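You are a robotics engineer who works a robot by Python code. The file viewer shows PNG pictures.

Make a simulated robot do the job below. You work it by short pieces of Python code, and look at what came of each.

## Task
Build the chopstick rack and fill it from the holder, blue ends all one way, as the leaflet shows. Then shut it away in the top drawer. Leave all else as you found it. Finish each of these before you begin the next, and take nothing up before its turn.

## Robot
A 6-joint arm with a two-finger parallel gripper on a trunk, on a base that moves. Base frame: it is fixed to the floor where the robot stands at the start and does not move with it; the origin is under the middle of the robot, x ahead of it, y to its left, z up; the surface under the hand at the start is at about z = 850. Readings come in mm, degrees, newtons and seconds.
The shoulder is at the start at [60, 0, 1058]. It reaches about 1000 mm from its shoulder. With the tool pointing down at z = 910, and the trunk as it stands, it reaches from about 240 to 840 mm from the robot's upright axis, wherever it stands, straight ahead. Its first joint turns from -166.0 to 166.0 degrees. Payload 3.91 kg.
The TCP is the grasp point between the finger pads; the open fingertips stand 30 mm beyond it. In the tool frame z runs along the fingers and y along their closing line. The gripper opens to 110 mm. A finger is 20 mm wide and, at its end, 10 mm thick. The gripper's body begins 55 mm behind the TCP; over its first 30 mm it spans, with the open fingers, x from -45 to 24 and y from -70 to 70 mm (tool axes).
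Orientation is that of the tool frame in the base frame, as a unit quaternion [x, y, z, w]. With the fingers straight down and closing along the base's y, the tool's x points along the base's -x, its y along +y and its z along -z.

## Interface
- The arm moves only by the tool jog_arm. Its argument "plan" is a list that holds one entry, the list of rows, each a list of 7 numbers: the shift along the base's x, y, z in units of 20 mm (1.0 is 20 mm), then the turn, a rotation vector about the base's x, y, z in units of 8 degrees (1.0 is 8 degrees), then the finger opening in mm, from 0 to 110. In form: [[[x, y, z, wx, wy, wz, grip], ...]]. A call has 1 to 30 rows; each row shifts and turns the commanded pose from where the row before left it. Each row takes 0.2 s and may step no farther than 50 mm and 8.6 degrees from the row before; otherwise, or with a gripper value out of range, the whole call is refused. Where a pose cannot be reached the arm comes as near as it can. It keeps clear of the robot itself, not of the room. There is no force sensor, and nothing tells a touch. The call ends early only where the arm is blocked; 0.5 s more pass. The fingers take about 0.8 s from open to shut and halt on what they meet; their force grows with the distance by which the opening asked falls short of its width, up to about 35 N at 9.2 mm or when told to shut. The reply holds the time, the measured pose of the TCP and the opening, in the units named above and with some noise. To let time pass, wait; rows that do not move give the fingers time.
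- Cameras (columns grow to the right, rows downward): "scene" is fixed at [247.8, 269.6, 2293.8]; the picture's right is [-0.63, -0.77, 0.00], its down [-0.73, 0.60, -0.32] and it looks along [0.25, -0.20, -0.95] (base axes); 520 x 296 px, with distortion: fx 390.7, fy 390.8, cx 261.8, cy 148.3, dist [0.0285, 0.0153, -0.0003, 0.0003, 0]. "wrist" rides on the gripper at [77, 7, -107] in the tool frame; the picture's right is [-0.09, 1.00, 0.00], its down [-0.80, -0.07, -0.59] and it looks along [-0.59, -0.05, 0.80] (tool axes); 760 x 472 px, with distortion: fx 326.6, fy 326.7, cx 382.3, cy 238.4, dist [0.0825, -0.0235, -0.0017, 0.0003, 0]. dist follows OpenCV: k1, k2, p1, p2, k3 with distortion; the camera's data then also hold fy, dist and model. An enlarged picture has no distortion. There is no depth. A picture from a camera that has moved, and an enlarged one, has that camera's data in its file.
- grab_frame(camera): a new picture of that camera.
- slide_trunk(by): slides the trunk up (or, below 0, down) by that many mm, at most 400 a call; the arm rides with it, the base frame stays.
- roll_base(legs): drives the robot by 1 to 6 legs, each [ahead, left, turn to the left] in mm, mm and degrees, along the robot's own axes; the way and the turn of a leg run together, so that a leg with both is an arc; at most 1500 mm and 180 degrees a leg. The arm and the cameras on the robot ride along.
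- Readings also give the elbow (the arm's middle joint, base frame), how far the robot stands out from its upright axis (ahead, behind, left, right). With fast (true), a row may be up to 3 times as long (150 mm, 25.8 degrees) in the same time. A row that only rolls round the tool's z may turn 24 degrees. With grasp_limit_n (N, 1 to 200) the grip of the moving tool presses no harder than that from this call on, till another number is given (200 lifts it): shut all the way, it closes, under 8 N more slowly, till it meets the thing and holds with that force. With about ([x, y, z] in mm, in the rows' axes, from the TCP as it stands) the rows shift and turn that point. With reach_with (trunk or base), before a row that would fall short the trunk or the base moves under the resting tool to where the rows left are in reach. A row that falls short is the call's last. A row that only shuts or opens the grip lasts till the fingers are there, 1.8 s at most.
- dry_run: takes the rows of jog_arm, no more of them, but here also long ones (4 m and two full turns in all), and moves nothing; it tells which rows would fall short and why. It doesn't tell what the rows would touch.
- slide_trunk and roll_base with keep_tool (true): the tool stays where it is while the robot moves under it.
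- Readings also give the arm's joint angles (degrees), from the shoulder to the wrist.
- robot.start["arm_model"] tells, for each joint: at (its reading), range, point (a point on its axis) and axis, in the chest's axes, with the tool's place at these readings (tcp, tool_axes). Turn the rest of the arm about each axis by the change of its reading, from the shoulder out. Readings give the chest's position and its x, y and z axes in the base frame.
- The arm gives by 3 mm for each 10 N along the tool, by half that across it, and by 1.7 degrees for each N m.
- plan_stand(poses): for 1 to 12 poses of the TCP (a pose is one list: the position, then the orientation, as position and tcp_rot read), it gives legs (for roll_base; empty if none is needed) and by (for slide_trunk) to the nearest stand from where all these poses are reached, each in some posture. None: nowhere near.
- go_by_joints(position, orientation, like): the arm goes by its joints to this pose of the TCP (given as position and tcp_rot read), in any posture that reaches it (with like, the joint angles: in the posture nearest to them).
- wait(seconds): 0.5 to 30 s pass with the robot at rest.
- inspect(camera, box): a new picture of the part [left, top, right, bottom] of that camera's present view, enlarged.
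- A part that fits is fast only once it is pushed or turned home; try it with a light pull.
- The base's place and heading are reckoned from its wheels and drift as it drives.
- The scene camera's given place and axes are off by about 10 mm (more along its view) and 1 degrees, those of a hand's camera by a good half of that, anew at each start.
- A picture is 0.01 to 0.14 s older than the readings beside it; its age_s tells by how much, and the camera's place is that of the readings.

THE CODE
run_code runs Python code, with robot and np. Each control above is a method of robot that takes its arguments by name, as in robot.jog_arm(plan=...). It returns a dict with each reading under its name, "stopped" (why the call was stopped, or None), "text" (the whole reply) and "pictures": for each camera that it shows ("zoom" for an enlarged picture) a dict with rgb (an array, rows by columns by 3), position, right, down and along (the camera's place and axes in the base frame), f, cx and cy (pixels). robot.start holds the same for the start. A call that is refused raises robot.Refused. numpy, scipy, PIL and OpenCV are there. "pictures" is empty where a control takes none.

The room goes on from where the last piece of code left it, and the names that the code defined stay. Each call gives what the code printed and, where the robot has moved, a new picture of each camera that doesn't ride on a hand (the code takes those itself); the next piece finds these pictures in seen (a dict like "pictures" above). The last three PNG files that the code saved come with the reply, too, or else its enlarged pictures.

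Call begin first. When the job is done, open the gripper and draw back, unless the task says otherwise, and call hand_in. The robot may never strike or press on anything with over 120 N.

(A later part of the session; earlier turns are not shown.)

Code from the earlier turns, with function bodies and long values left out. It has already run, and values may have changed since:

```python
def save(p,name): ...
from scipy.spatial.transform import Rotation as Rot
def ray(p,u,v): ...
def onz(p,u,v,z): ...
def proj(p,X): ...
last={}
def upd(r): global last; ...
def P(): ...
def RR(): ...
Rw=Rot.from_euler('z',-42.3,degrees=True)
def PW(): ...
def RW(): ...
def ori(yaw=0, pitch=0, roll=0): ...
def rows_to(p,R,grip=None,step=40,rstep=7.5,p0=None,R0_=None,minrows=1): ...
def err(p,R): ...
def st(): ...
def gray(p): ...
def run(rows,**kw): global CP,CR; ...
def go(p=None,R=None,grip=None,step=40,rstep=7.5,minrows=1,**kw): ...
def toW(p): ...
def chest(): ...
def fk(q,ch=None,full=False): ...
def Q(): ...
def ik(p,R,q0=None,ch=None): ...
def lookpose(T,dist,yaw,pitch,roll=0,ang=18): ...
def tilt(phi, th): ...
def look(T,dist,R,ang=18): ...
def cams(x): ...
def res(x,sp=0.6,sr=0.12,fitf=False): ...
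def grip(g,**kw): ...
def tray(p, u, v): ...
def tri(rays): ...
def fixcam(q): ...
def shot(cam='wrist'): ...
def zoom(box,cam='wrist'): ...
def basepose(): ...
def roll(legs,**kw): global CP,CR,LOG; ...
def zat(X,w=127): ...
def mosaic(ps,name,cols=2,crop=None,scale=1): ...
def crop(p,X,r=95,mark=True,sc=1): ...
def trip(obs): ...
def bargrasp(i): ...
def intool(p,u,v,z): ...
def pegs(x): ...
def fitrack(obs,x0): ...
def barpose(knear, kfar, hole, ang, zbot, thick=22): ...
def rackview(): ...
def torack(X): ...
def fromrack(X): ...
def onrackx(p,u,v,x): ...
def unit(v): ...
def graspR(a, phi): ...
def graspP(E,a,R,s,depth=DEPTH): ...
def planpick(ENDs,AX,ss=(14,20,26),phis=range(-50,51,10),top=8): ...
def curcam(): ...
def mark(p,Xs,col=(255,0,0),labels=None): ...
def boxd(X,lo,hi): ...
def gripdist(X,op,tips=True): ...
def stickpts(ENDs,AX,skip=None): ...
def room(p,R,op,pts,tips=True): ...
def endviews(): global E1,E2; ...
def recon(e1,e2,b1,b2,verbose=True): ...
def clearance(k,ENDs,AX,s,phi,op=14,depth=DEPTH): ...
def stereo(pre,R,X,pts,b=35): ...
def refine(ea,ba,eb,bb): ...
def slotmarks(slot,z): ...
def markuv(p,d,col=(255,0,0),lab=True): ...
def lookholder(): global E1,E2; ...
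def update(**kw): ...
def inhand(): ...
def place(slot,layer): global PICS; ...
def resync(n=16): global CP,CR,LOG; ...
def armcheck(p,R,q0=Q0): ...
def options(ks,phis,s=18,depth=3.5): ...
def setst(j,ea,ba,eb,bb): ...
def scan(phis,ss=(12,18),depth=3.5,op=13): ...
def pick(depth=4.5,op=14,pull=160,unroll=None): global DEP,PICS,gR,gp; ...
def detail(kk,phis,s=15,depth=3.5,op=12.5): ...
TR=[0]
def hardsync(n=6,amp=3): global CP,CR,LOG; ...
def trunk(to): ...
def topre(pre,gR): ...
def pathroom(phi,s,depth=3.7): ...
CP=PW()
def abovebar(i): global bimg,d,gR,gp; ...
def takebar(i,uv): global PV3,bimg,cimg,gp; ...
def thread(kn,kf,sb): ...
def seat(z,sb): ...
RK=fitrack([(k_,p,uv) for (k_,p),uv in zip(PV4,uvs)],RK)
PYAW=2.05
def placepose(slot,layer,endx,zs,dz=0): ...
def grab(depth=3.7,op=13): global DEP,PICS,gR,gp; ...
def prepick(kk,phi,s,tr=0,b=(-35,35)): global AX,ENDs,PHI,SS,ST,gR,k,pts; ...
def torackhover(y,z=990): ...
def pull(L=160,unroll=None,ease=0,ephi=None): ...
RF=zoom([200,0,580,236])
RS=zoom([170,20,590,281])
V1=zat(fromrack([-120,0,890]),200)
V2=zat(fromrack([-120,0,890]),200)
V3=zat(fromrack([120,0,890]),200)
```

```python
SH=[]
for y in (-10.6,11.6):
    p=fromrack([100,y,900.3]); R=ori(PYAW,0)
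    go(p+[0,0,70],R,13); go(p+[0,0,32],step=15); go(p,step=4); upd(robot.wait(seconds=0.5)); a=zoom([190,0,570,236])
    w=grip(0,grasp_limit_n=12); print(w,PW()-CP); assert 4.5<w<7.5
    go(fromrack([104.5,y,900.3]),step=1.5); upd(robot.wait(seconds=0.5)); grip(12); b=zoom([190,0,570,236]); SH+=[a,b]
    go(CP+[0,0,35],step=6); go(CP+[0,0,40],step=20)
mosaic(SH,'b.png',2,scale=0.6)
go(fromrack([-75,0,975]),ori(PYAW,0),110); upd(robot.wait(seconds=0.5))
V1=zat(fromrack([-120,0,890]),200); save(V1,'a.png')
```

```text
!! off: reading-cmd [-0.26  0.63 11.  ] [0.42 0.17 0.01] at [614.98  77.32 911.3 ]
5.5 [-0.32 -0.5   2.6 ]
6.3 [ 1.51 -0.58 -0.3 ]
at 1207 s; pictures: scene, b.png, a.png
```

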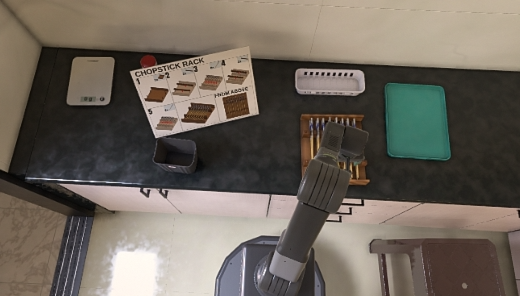

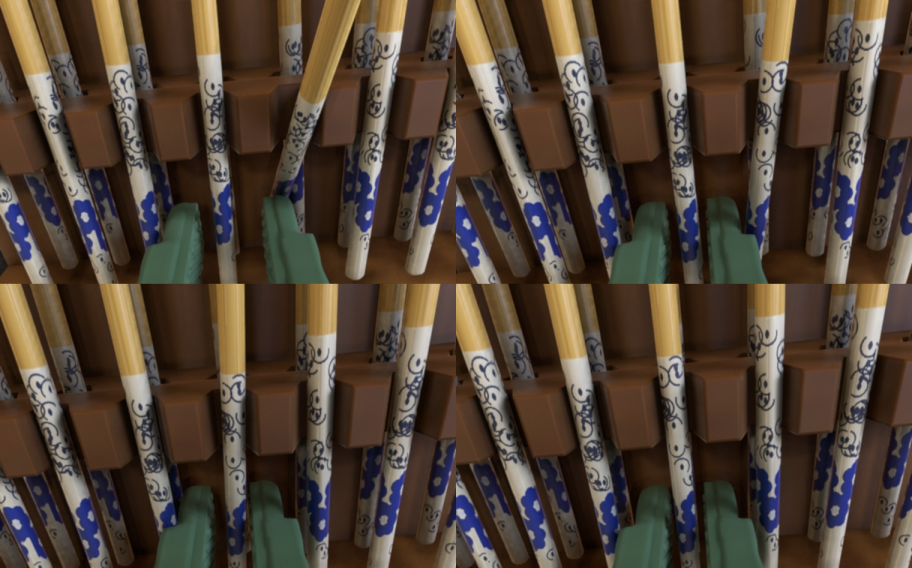

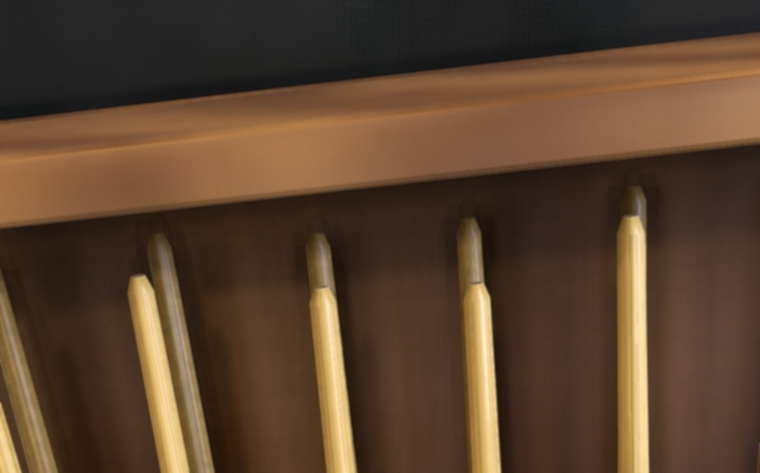

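```python
for uv in [(138,275),(322,287),(477,283),(630,215)]: print('upper tip',torack(onz(V1,*uv,895)))
for uv in [(158,233),(317,233),(469,217),(635,186)]: print('lower tip',torack(onz(V1,*uv,872)))
print('wall inner',torack(onz(V1,380,185,905)))
go(fromrack([-60,0,1130]),ori(PYAW,0),110); upd(robot.wait(seconds=0.5)); RF=zoom([200,0,580,236]); save(RF,'a.png')
go(fromrack([0,-150,1100]),ori(PYAW+90,10),110); upd(robot.wait(seconds=0.5)); RS=zoom([170,20,590,281]); save(RS,'b.png')
X=fromrack([-60,0,890]); p,R=look(X,260,ori(PYAW,30),ang=14); go(fromrack([-60,-60,1100]),ori(PYAW,0)); go(p,R); upd(robot.wait(seconds=0.5)); save(zat(X,340),'c.png')
```

```text
upper tip [-116.62  -33.55  895.  ]
upper tip [-112.85   -8.6   895.  ]
upper tip [-111.43   12.73  895.  ]
upper tip [-117.95   33.56  895.  ]
lower tip [-118.    -34.12  872.  ]
lower tip [-115.84  -10.18  872.  ]
lower tip [-115.93   12.83  872.  ]
lower tip [-117.82   37.57  872.  ]
wall inner [-125.83    0.92  905.  ]
at 1220 s; pictures: scene, a.png, b.png, c.png
```

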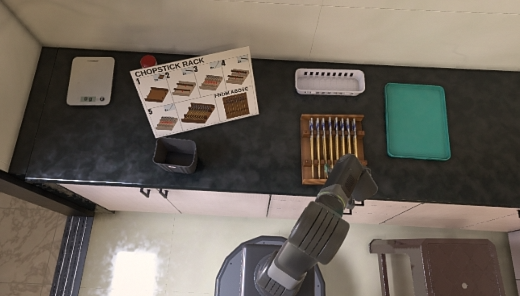

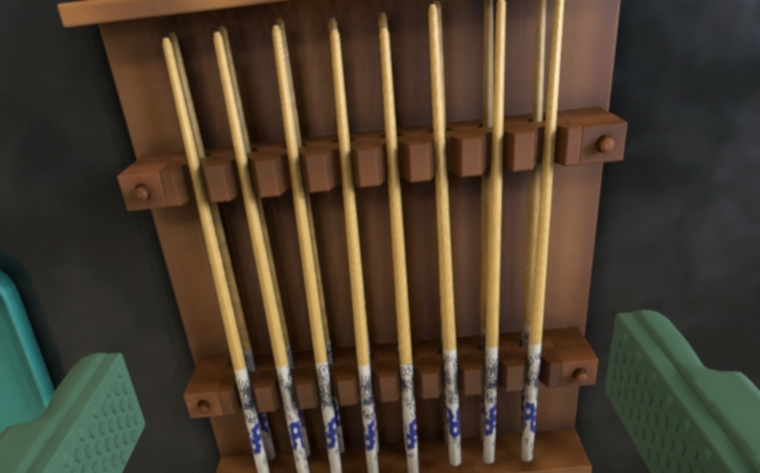

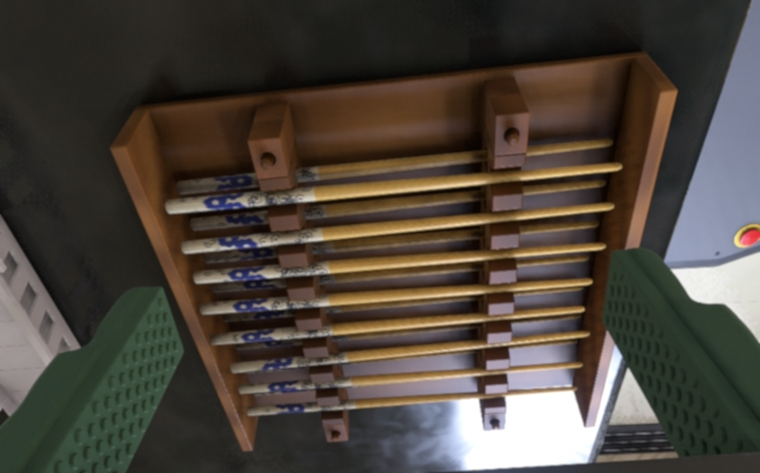

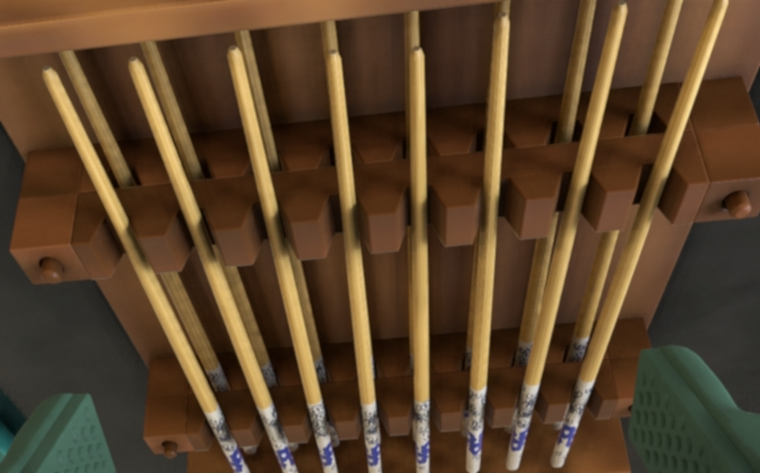

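```python
go([330,60,1120],ori(0,0),110)
go([250,40,1060],ori(0,0),110); upd(robot.wait(seconds=0.5)); D1=shot(); save(D1,'a.png'); print(Q())
go([330,60,1200],ori(0,0)); go([330,600,1250],ori(60,0)); 
p,R=np.array([0,800,1300.]),ori(170,15); print(ik(p,R))
go([200,760,1280],ori(110,0)); go(p,R); upd(robot.wait(seconds=0.5)); D2=shot(); save(D2,'b.png')
p,R=np.array([-50,780,1300.]),ori(215,25); q,e=ik(p,R); print(q,e)
if e<0.3: go(p,R); upd(robot.wait(seconds=0.5)); D3=shot(); save(D3,'c.png')
```

```text
[ 37.3  10.9 109.6   0.1  59.1 -36.7]
(array([-94.61,  25.04,  49.86,  14.73, 100.66, -71.7 ]), np.float64(1.0704232958443435e-13))
[ -97.08   29.44   44.36   24.54  115.   -108.58] 6.17187328212457
at 1234 s; pictures: scene, a.png, b.png
```

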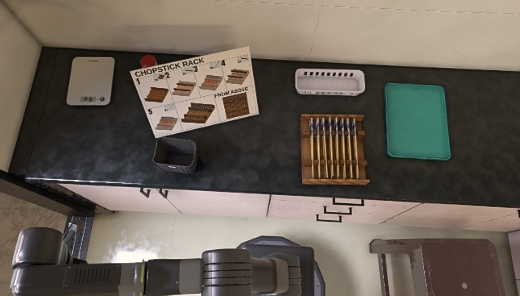

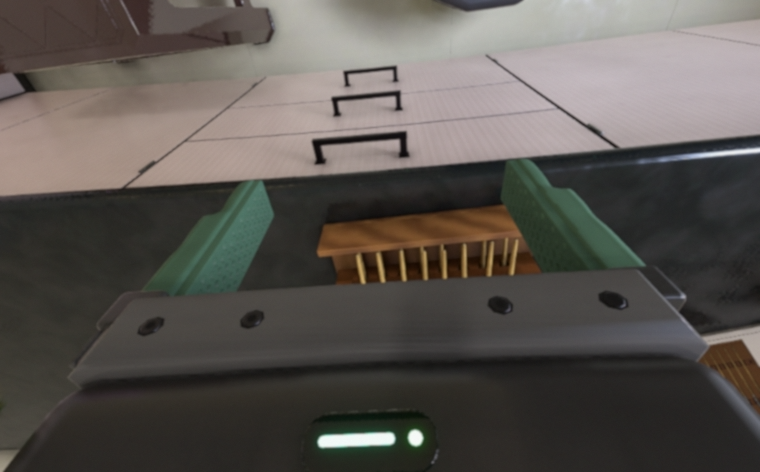

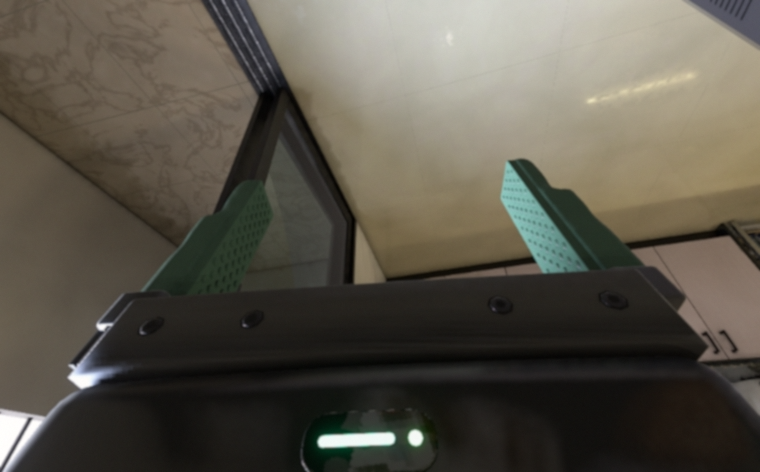

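```python
for uv in [(400,278),(560,255),(720,228),(755,120),(755,60),(280,90)]: print(uv,onz(D2,*uv,0))
go([200,760,1280],ori(110,0)); go([330,600,1250],ori(60,0)); go([330,60,1200],ori(0,0))
go([230,-120,1080],ori(-10,-5)); upd(robot.wait(seconds=0.5)); D4=shot(); save(D4,'a.png'); print(Q())
go([130,-150,1200],ori(-80,0)); upd(robot.wait(seconds=0.5)); D5=shot(); save(D5,'b.png'); print(Q())
go([-60,-170,1250],ori(-140,5)); upd(robot.wait(seconds=0.5)); D6=shot(); save(D6,'c.png'); print(Q())
```

```text
(400, 278) [-2164.15  1195.62     0.  ]
(560, 255) [-2181.1     -0.62     0.  ]
(720, 228) [-2140.07  -930.01     0.  ]
(755, 120) [-1254.78  -680.31     0.  ]
(755, 60) [-930.39 -520.8     0.  ]
(280, 90) [-504.66 1356.09    0.  ]
[ 54.4  25.6  87.7  -3.7  70.2 -42.5]
[69.5 17.7 76.9  0.1 85.3 10.9]
[92.2 17.5 69.9 -3.8 89.4 48. ]
at 1250 s; pictures: scene, a.png, b.png, c.png
```

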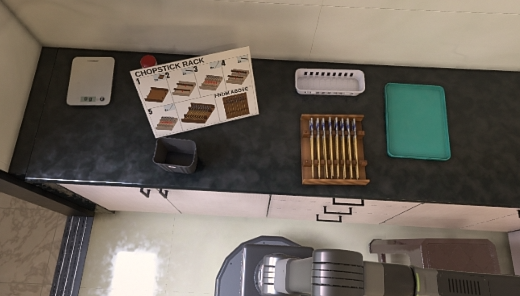

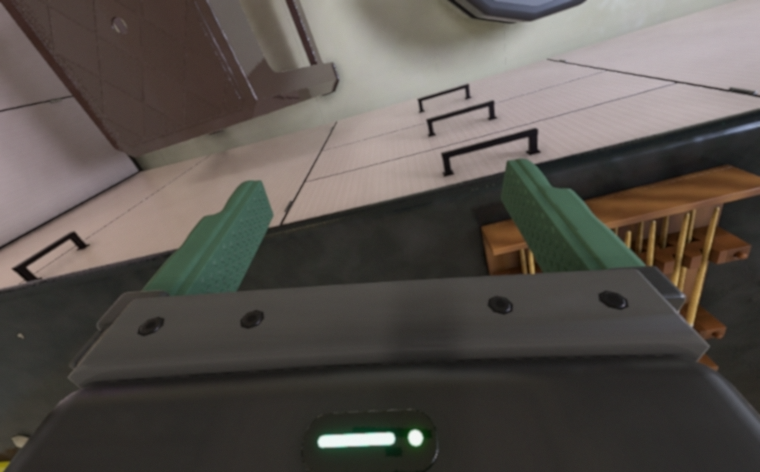

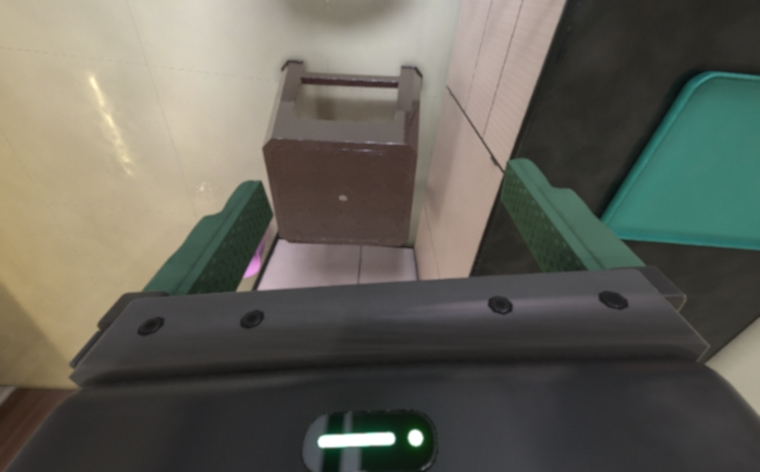

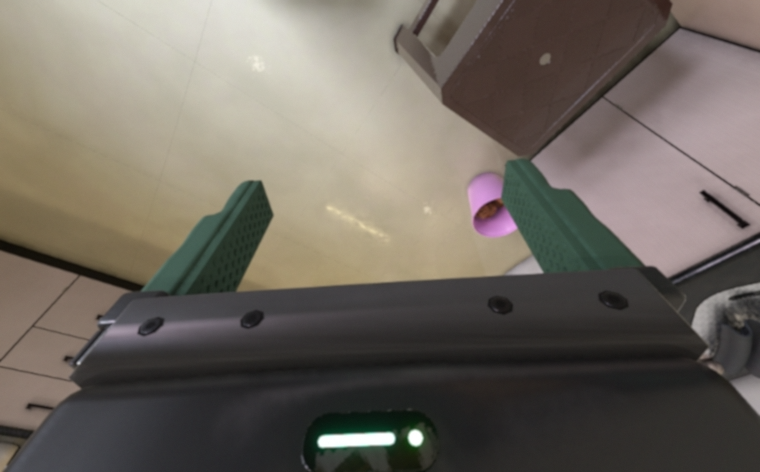

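```python
for nm,a_,b_ in [('hR bar',(316,141),(446,154)),('hL bar',(404,134),(534,132)),('hR foot',(320,161),(448,172)),('hL foot',(404,154),(533,150)),('seamR',(187,140),(306,180))]:
    print(nm,trip([(D1,a_),(D4,b_)]))
print('stool',trip([(D4,(257,103)),(D5,(415,148))]),onz(D5,421,68,0),onz(D5,285,62,0),'bowl',onz(D6,490,200,0))
go([130,-150,1200],ori(-80,0)); go([240,-40,1080],ori(0,0))
HC=np.array([305,20,745.])
HD=[]
for p,R in [([215,-60,990],ori(0,0)),([235,70,990],ori(0,0))]:
    print(ik(np.array(p,float),R)); go(p,R); upd(robot.wait(seconds=0.5)); HD.append(zat(HC,220))
save(HD[0],'a.png'); save(HD[1],'b.png'); save(shot(),'c.png')
```

```text
hR bar (array([329.  , -57.07, 736.41]), [0.5, 0.5])
hL bar (array([331.32,  61.25, 733.54]), [1.17, 1.17])
hR foot (array([357.49, -58.08, 734.3 ]), [0.09, 0.09])
hL foot (array([357.67,  60.01, 733.16]), [0.19, 0.19])
seamR (array([ 360.18, -312.2 ,  597.39]), [0.15, 0.15])
stool (array([ 206.05, -307.11,  692.29]), [5.35, 5.35]) [ 278.84 -291.76    0.  ] [-198.34 -317.45   -0.  ] bowl [ -463.56 -1120.44     0.  ]
(array([ 52.86,  25.77, 104.76,   0.  ,  49.48, -52.47]), np.float64(2.2265374782557376e-13))
(array([ 34.17,  15.63, 119.52,  -0.  ,  44.85, -33.77]), np.float64(7.511605038907136e-14))
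at 1259 s; pictures: scene, a.png, b.png, c.png
```

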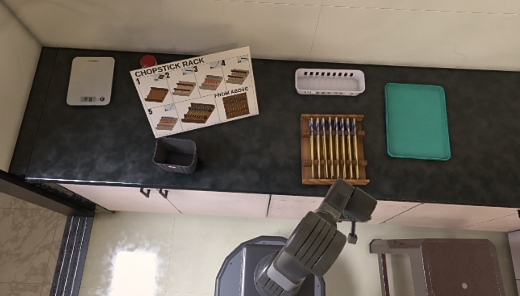

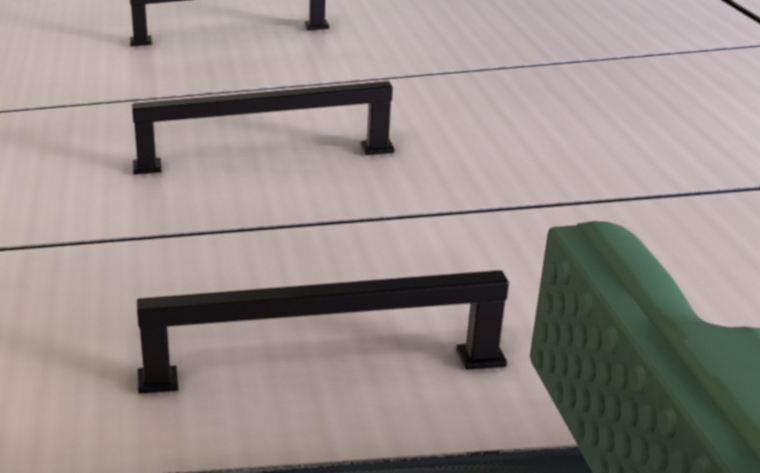

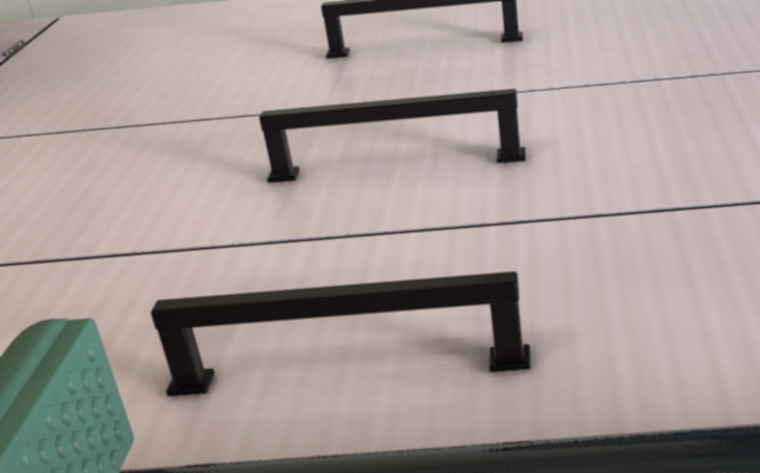

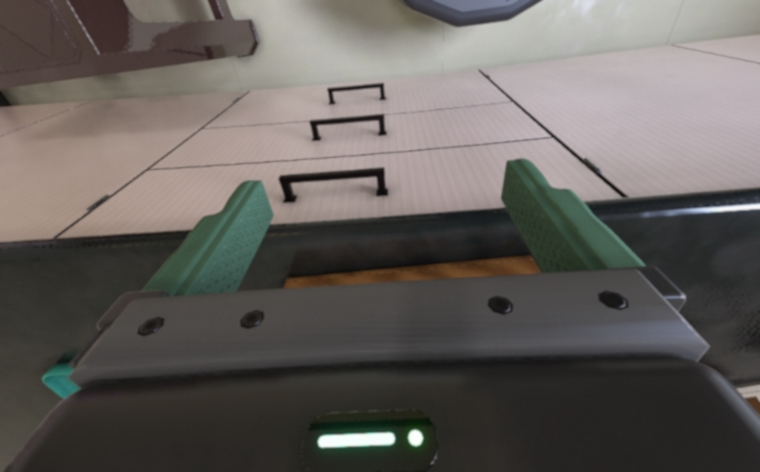

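```python
for nm,a_,b_ in [('top front R',(137,307),(152,313)),('top front L',(507,280),(518,282)),('top back R',(140,327),(158,330)),('foot top R',(139,392),(168,395)),('foot top L',(506,365),(530,368))]:
    print(nm,trip([(HD[0],a_),(HD[1],b_)]))
D7=shot()
def onx(p,u,v,x): o,w=ray(p,u,v); return o+w*(x-o[0])/w[0]
for uv in [(150,169),(553,139),(60,237),(627,196)]: print('front',onx(D7,*uv,359))
print('counter edge',onz(D7,380,225,850),onz(D7,380,216,822))
print('stool back-left',trip([(D5,(264,146)),(D6,(443,100))]),'back-right',trip([(D5,(278,240)),(D6,(520,156))]),'front-right',trip([(D5,(413,246)),(D6,(672,14)),(D4,(124,153))]),'front-left',trip([(D5,(417,148)),(D4,(256,106))]))
print('feet',onz(D4,338,65,0),onz(D4,338,92,0),onz(D6,398,28,0),onz(D6,395,50,0))
go([130,-200,1150],ori(-80,0)); upd(robot.wait(seconds=0.5)); S1=zoom([200,20,560,244]); save(S1,'a.png')
go([30,-200,1150],ori(-80,0)); upd(robot.wait(seconds=0.5)); S2=zoom([200,20,560,244]); save(S2,'b.png')
```

```text
top front R (array([328.8 , -63.9 , 738.88]), [0.85, 0.85])
top front L (array([329.27,  63.62, 738.22]), [0.24, 0.24])
top back R (array([335.5 , -63.35, 739.98]), [0.29, 0.29])
foot top R (array([359.91, -65.61, 743.32]), [0.14, 0.14])
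foot top L (array([359.92,  65.29, 743.74]), [0.22, 0.22])
front [ 359.   -306.47  611.2 ]
front [359.   307.66 622.01]
front [ 359.   -305.47  789.37]
front [359.   314.5  789.92]
counter edge [330.82  58.73 850.  ] [339.08  57.81 822.  ]
stool back-left (array([-147.18, -420.45,  497.87]), [2.45, 2.45]) back-right (array([-127.75, -670.33,  554.28]), [2.14, 2.14]) front-right (array([ 260.27, -718.88,  473.14]), [18.86, 6.12, 13.64]) front-left (array([ 208.84, -305.85,  699.19]), [3.8, 3.8])
feet [ 220.11 -273.33    0.  ] [ 293.   -299.27    0.  ] [-149.45 -309.      0.  ] [-207.51 -339.28    0.  ]
!! off: reading-cmd [-2.7   1.35 -3.5 ] [ 0.   -0.   -0.21] at [  27.3  -198.65 1146.5 ]
at 1265 s; pictures: scene, a.png, b.png
```

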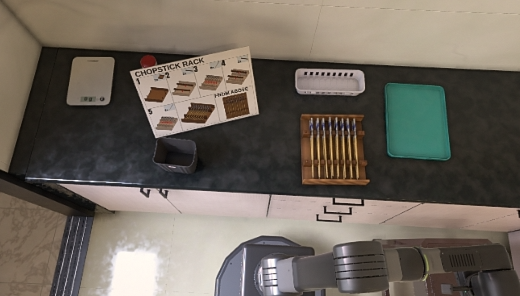

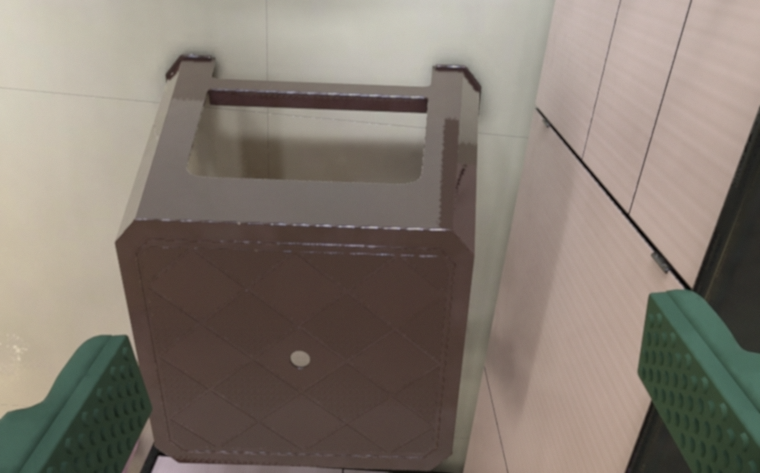

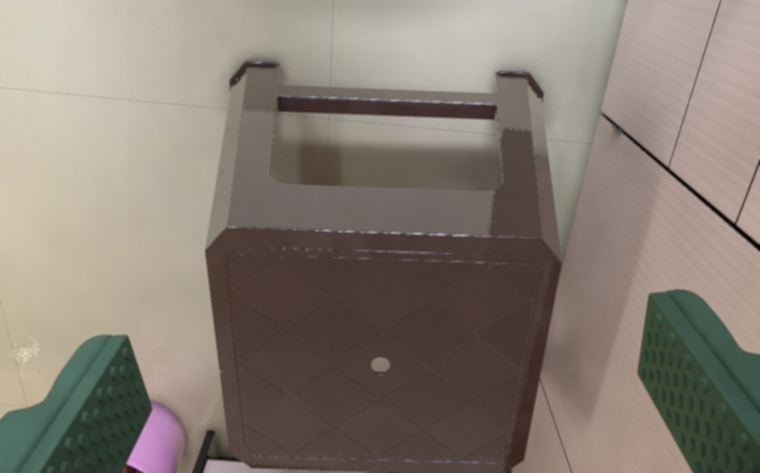

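```python
for a_,b_ in [((300,358),(380,365)),((136,219),(229,227)),((452,230),(543,238)),((116,243),(205,252))]: print(trip([(S1,a_),(S2,b_)]))
```

```text
(array([  54.52, -560.76,  483.8 ]), [0.53, 0.53])
(array([-124.15, -399.48,  493.43]), [0.0, 0.0])
(array([ 217.64, -378.88,  501.66]), [0.04, 0.04])
(array([-156.27, -436.57,  474.71]), [0.83, 0.83])
at 1265 s; pictures: none, as the robot has not moved
```

```python
go([130,-150,1200],ori(-60,0)); go([330,60,1200],ori(0,0)); go([400,284,1180],ori(0,0))
roll([[-570,0,0],[0,-255,0]]); hardsync(8)
RH=ori(0,90)*Rot.from_euler('z',90,degrees=True); print(RH.as_matrix().T)
RH2=ori(0,90)*Rot.from_euler('z',-90,degrees=True); print(RH2.as_matrix().T)
for R_ in (RH,RH2):
    q=np.array([0,50,80,0,-45,0.])
    for n in (250,318,150,0,-80):
        q,e=ik(np.array([n,0,734.]),R_,q0=q); print(n,q.round(),round(e,1))
print(Q(),CP)
```

```text
!! off: reading-cmd [-1.79  1.67 -3.9 ] [-0.37 -0.17 -0.2 ] at [ 128.21 -148.33 1196.1 ]
base [-596.14   27.97    0.  ] -42.1 reading-cmd [-2.45 -2.76 -0.8 ] [ 0.04 -0.11  0.15]
resync [-0.62  0.57 -0.45] [0.06 0.04 0.1 ]
[[ 0.  1. -0.]
 [ 0.  0.  1.]
 [ 1.  0. -0.]]
[[ 0. -1. -0.]
 [-0.  0. -1.]
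 [ 1.  0. -0.]]
250 [ -4.  95.  53.   5. -58.  88.] 0.0
318 [ -3. 100.  35.   5. -46.  86.] 0.0
150 [ -5.  92.  73.   5. -74.  89.] 0.0
0 [ -7.  93.  95.   7. -98.  91.] 0.0
-80 [  -9.   98.  104.   10. -111.   94.] 0.0
250 [ -4.  95.  53.   5. -58. -92.] 0.0
318 [ -3. 100.  35.   5. -46. -94.] 0.0
150 [ -5.  92.  73.   5. -74. -91.] 0.0
0 [ -7.  93.  95.   7. -98. -89.] 0.0
-80 [  -9.   98.  104.   10. -111.  -86.] 0.0
[-11.2   7.3  92.1  -0.9  79.9  12.4] [-171.95   26.3  1178.75]
at 1281 s; pictures: scene
```

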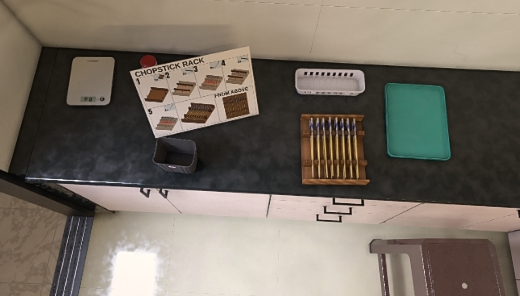

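```python
go([0,20,1000],ori(0,20),40)
r=upd(robot.slide_trunk(by=-150)); upd(robot.wait(seconds=0.5)); TR[0]=-150; print(PW()); CP=PW(); CR=RW()
def byjoints(p,R,q0):
    q,e=ik(np.array(p,float),R,q0=np.array(q0,float)); assert e<0.3; like=[q[0],q[1],0,q[2],q[3],q[4],q[5]]
    r=upd(robot.go_by_joints(position=[float(v) for v in Rw.apply(p)],orientation=[float(v) for v in (Rw*R).as_quat()],like=[float(v) for v in like]))
    upd(robot.wait(seconds=0.5)); print(Q(),PW()); hardsync(8)
byjoints([130,0,740],RH,[0,70,90,0,-60,90])
go([230,0,734],RH,40,step=25); upd(robot.wait(seconds=0.5))
HA=shot(); save(HA,'a.png'); HB=zoom([230,0,530,286]); save(mark(HB,[[329,63.7,739],[329,63.7,729],[329,0,739],[329,0,729],[360,65.3,743.5],[329,-64,739]]),'b.png')
```

```text
[  1.27  20.89 851.5 ]
[ -5.   70.5  90.3   5.6 -70.8  87.9] [129.62   0.05 739.2 ]
resync [ 0.33 -0.19  0.75] [0.28 0.01 0.01]
at 1297 s; pictures: scene, a.png, b.png
```

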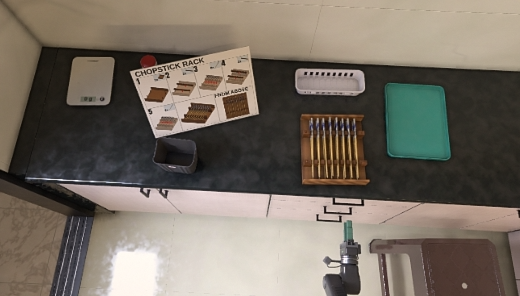

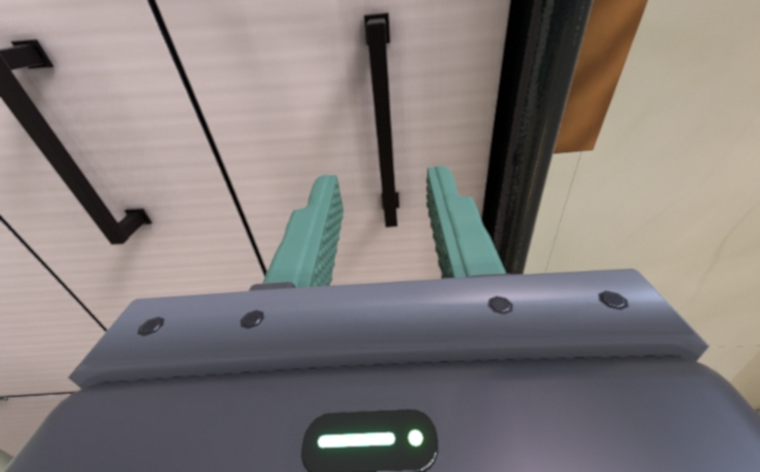

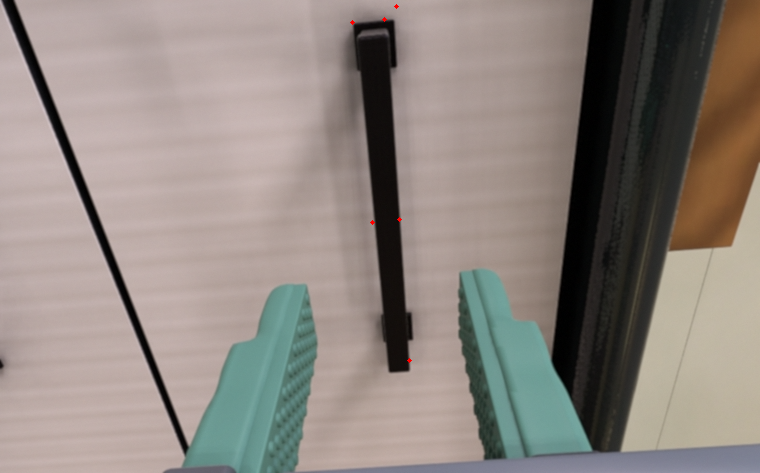

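```python
for n in (326,329,332,335):
    A_=onx(HB,373.5,36,n); B_=onx(HB,399,371,n); print(n,A_,B_,np.linalg.norm(A_-B_))
go([290,-5,734.3],RH,36,step=15); upd(robot.wait(seconds=0.5)); HB2=zoom([230,0,530,286]); save(HB2,'a.png')
s=zoom([300,180,400,240],'scene'); save(s,'b.png')
```

```text
326 [326.    59.64 735.36] [326.   -67.75 734.24] 127.39006104551692
329 [329.    59.41 735.29] [329.   -69.84 734.16] 129.2537818195397
332 [332.    59.19 735.22] [332.   -71.93 734.07] 131.1175025935625
335 [335.    58.96 735.15] [335.   -74.02 733.99] 132.98122336758527
at 1299 s; pictures: scene, a.png, b.png
```

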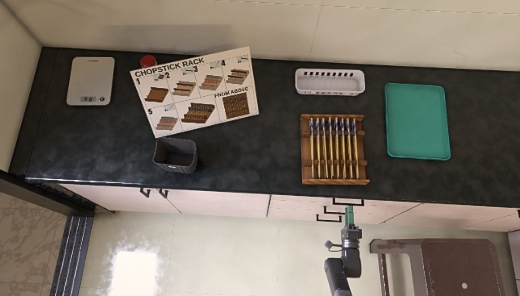

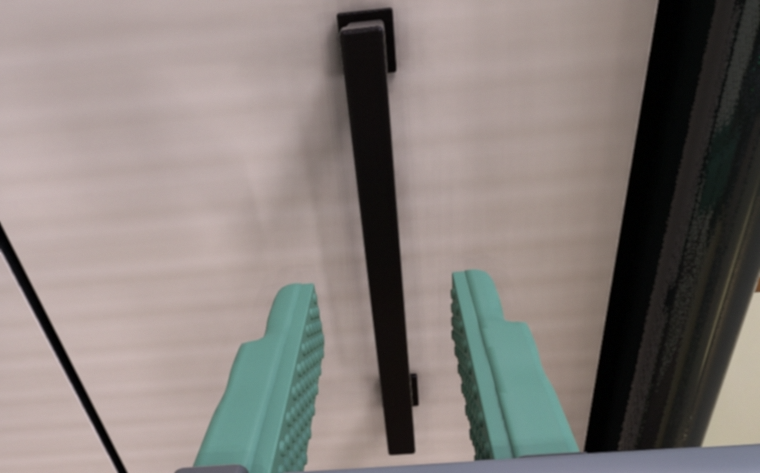

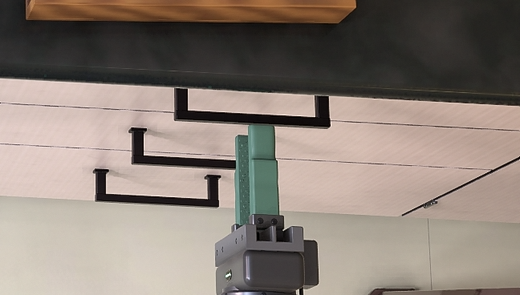

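```python
go([318,-5,734.5],RH,36,step=6); print(grip(0,grasp_limit_n=200),PW()-CP)
for n in (308,288,240,180):
    go([n,-5,734.5],step=5 if n>280 else 10); upd(robot.wait(seconds=0.5)); print(n,PW()-CP,last['grip_width'])
    if np.linalg.norm(PW()-CP)>12 or last['grip_width']<6: break
save(zoom([230,0,530,286]),'a.png'); save(zoom([255,170,445,278],'scene'),'b.png')
```

```text
9.9 [-0.91 -0.54 -0.  ]
308 [ 3.61 -1.06  1.3 ] 10.0
288 [-0.28 -0.22  0.  ] 10.0
240 [-0.23  0.63  0.2 ] 10.0
180 [0.98 0.   0.3 ] 10.0
at 1309 s; pictures: scene, a.png, b.png
```

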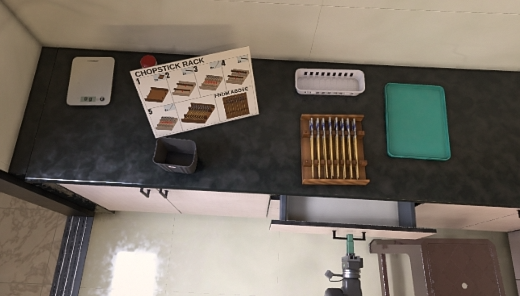

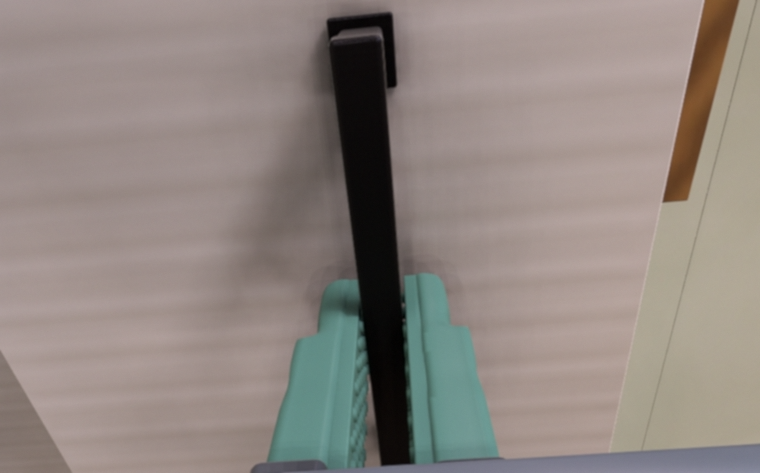

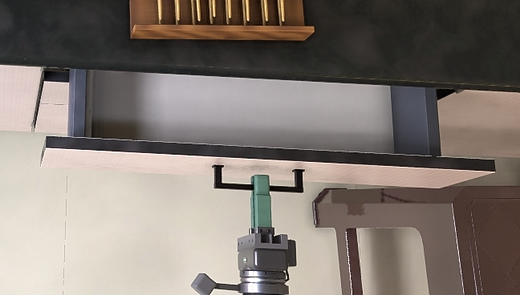

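```python
for n in [140,100,70,50]+list(range(38,-83,-12)):
    go([n,-5,734.5],step=10 if n>=50 else 4); upd(robot.wait(seconds=0.5)); e=PW()-CP; print(n,e,last['grip_width'],end=' | ')
    if e[0]>3 or last['grip_width']<6: break
print(Q()); save(zoom([230,0,530,286]),'a.png'); save(zoom([245,170,465,295],'scene'),'b.png')
```

```text
140 [-0.52 -0.45  1.  ] 10.0 | 100 [ 0.57 -0.03  1.  ] 10.0 | 70 [-0.32  1.08  1.3 ] 10.0 | 50 [0.13 0.72 0.4 ] 10.0 | 38 [ 0.63 -0.01  1.  ] 10.0 | 26 [ 0.59 -0.01  1.3 ] 10.0 | 14 [-0.32 -0.53  1.4 ] 10.0 | 2 [-0.44  0.47  0.1 ] 10.0 | -10 [ 1.28  0.17 -0.1 ] 10.0 | -22 [0.91 0.54 1.6 ] 10.0 | -34 [-0.36 -0.03  1.2 ] 10.0 | -46 [-0.02 -1.18  0.1 ] 10.0 | -58 [-0.63  0.05  1.2 ] 10.0 | -70 [-0.8  0.2  1.1] 10.0 | -82 [-0.64 -0.02 -0.2 ] 10.0 | [  -8.1   76.2  121.5    8.5 -107.9   92.6]
at 1331 s; pictures: scene, a.png, b.png
```

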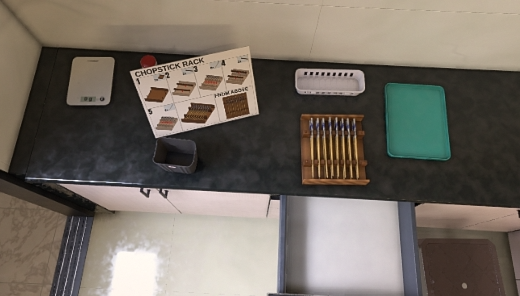

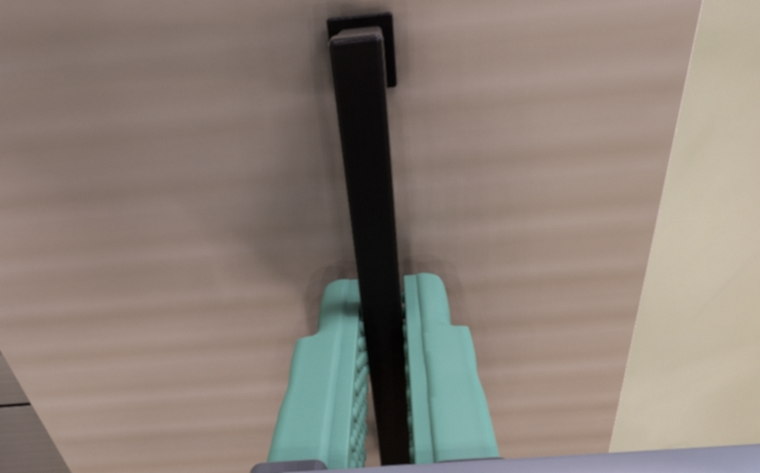

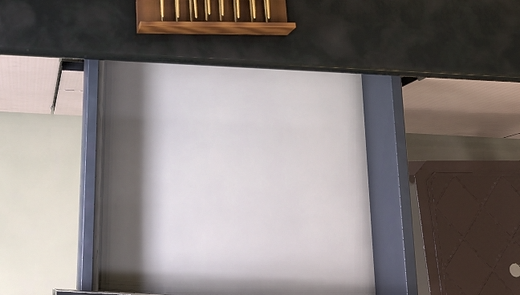

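```python
print(grip(40))
roll([[-110,0,0]]); CP=PW(); CR=RW()
r=upd(robot.slide_trunk(by=150)); upd(robot.wait(seconds=0.5)); TR[0]=0; CP=PW(); CR=RW(); print(CP,Q())
go([-170,-5,1050],step=25); print(Q())
byjoints([-150,20,1100],ori(0,0),[0,30,80,0,70,0])
roll([[290,0,0]]); hardsync(8)
go([120,10,1060],ori(0,0),110); upd(robot.wait(seconds=0.5)); DA=shot(); save(DA,'a.png')
go([-30,60,1060],ori(0,0),110); upd(robot.wait(seconds=0.5)); DB=shot(); save(DB,'b.png'); print(Q())
```

```text
39.8
base [-702.2    21.65    0.  ] -41.9 reading-cmd [-6.22  2.26  0.2 ] [-0.03 -0.07 -0.02]
[-193.36   -5.32  885.3 ] [  -8.2   76.4  121.6    8.8 -108.    92.7]
[ -7.5  41.6 127.    7.8 -78.8  88.5]
[-7.1 28.4 78.8 -0.1 72.9  7.6] [-149.96   20.38 1100.8 ]
resync [ 0.16 -0.58 -0.81] [ 0.21 -0.07  0.16]
base [-411.79   25.37    0.  ] -42.4 reading-cmd [-0.38  1.47 -0.19] [0.15 0.09 0.42]
resync [ 0.3  -0.11  0.88] [-0.08  0.    0.07]
[-17.9  11.1 109.4   0.1  59.5  18.3]
at 1360 s; pictures: scene, a.png, b.png
```

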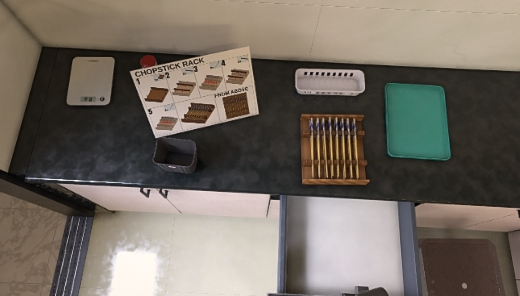

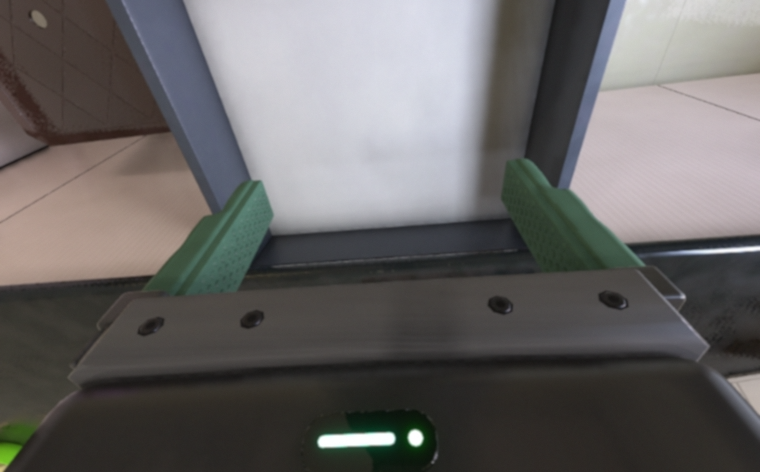

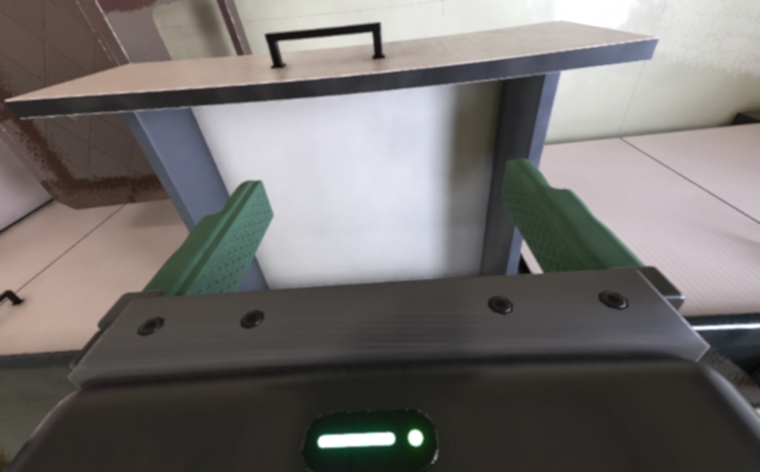

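```python
go([160,-110,1060],ori(0,0),0); upd(robot.wait(seconds=0.5)); DC=zoom([200,100,700,300]); save(DC,'a.png')
go([160,130,1060],ori(0,0),0); upd(robot.wait(seconds=0.5)); DD=zoom([80,100,580,300]); save(DD,'b.png')
print(DC['rgb'].shape)
for z in (800,810,820): print(z,onz(DB,6,101,z),onz(DB,22,116,z),onz(DB,657,39,z),onz(DB,652,60,z))
```

```text
(473, 760, 3)
800 [ -36.36 -326.64  800.  ] [ -21.1  -321.81  800.  ] [-37.13 316.6  800.  ] [-19.73 319.29 800.  ]
810 [ -38.23 -316.01  810.  ] [ -23.38 -311.31  810.  ] [-38.97 309.81 810.  ] [-22.04 312.43 810.  ]
820 [ -40.09 -305.37  820.  ] [ -25.66 -300.8   820.  ] [-40.82 303.02 820.  ] [-24.36 305.57 820.  ]
at 1366 s; pictures: scene, a.png, b.png
```

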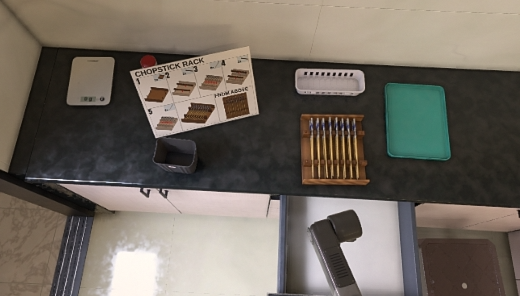

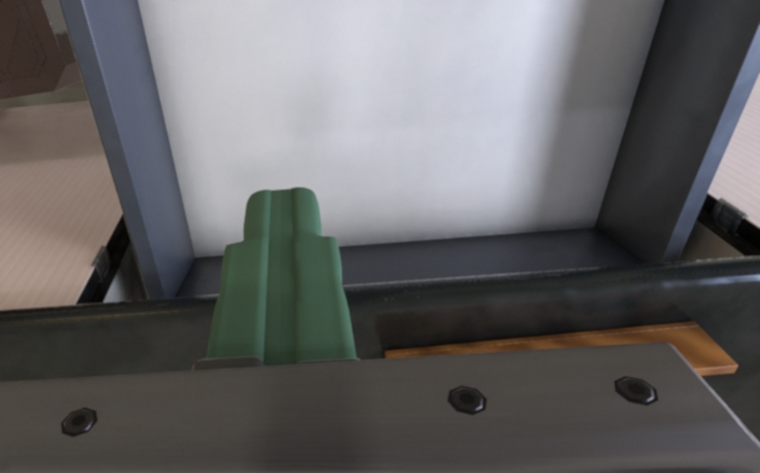

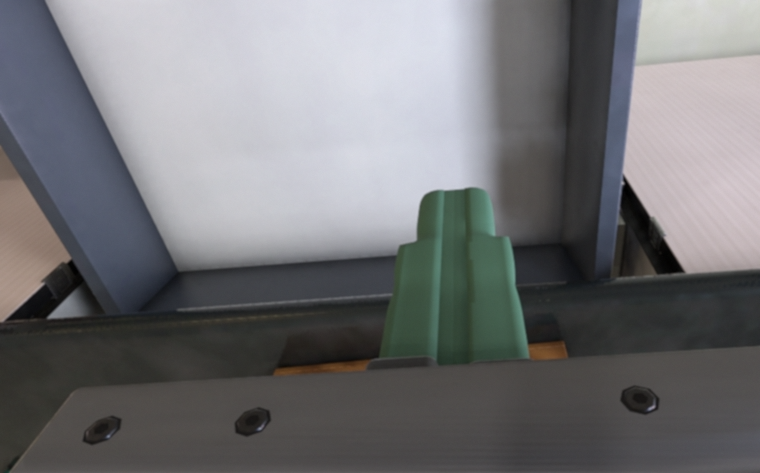

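```python
print(trip([(DC,(195,258)),(DD,(179,271))]),trip([(DC,(597,227)),(DD,(561,243))]),trip([(DC,(195,258)),(DA,(273,236))]))
go([300,60,1060],ori(45,0),30)
p=fromrack([-131,-45,1010]); print(ik(p,ori(92,0)))
go(p,ori(92,0),24); upd(robot.wait(seconds=0.5)); GA=shot(); save(GA,'a.png')
PV6=[(k_,crop(zat(pegs(RK)[k_]),pegs(RK)[k_],124,sc=1)) for k_ in (0,)]
GB=zat(fromrack([-122,0,890]),180); save(mark(GB,[fromrack([-126.5,y,905]) for y in (-30,0,30)]+[fromrack([-112.5,y,895]) for y in (-9.5,12)]),'b.png')
```

```text
(array([ 418.37, -240.93,  634.34]), [0.67, 0.67]) (array([412.51, 232.27, 643.12]), [0.25, 0.25]) (array([ 425.37, -243.06,  625.85]), [0.8, 0.8])
(array([ -5.45,  67.08,  23.78,   0.07,  89.06, -86.32]), np.float64(2.214766890134397e-13))
at 1370 s; pictures: scene, a.png, b.png
```

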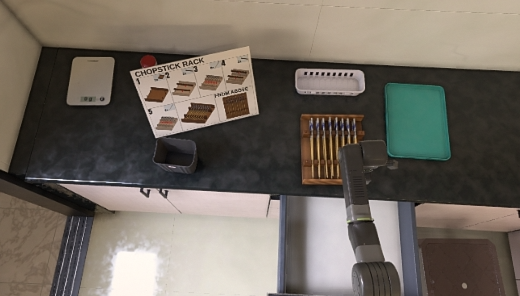

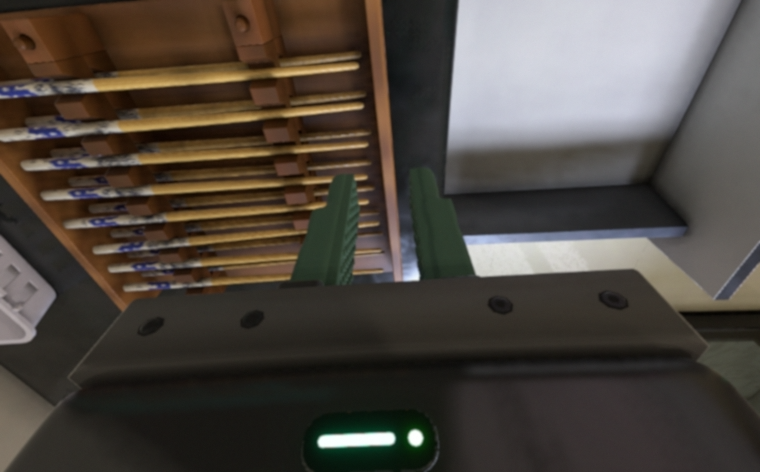

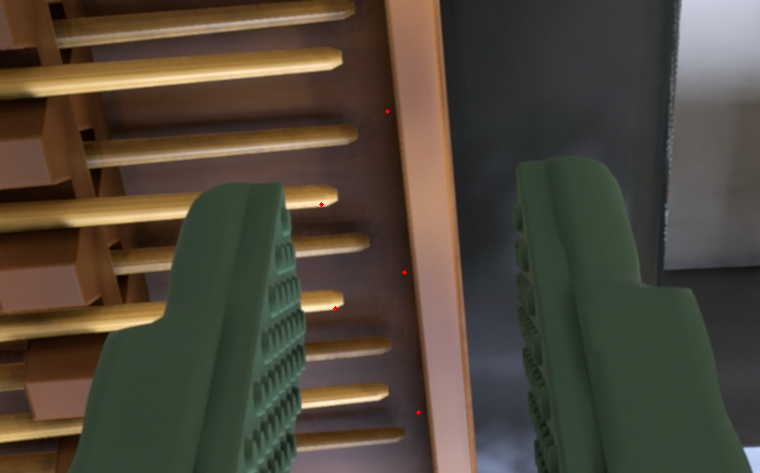

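```python
YG=92.2
go(fromrack([-132,48,975]),ori(YG,0),24); upd(robot.wait(seconds=0.5)); G1=zat(fromrack([-122,0,890]),150); save(G1,'a.png'); G1w=shot()
go(fromrack([-132,0,975]),ori(YG,0),60); upd(robot.wait(seconds=0.5)); G2=zat(fromrack([-122,0,890]),150); save(G2,'b.png'); G2w=shot(); save(G2w,'c.png')
```

```text
at 1373 s; pictures: scene, a.png, b.png, c.png
```

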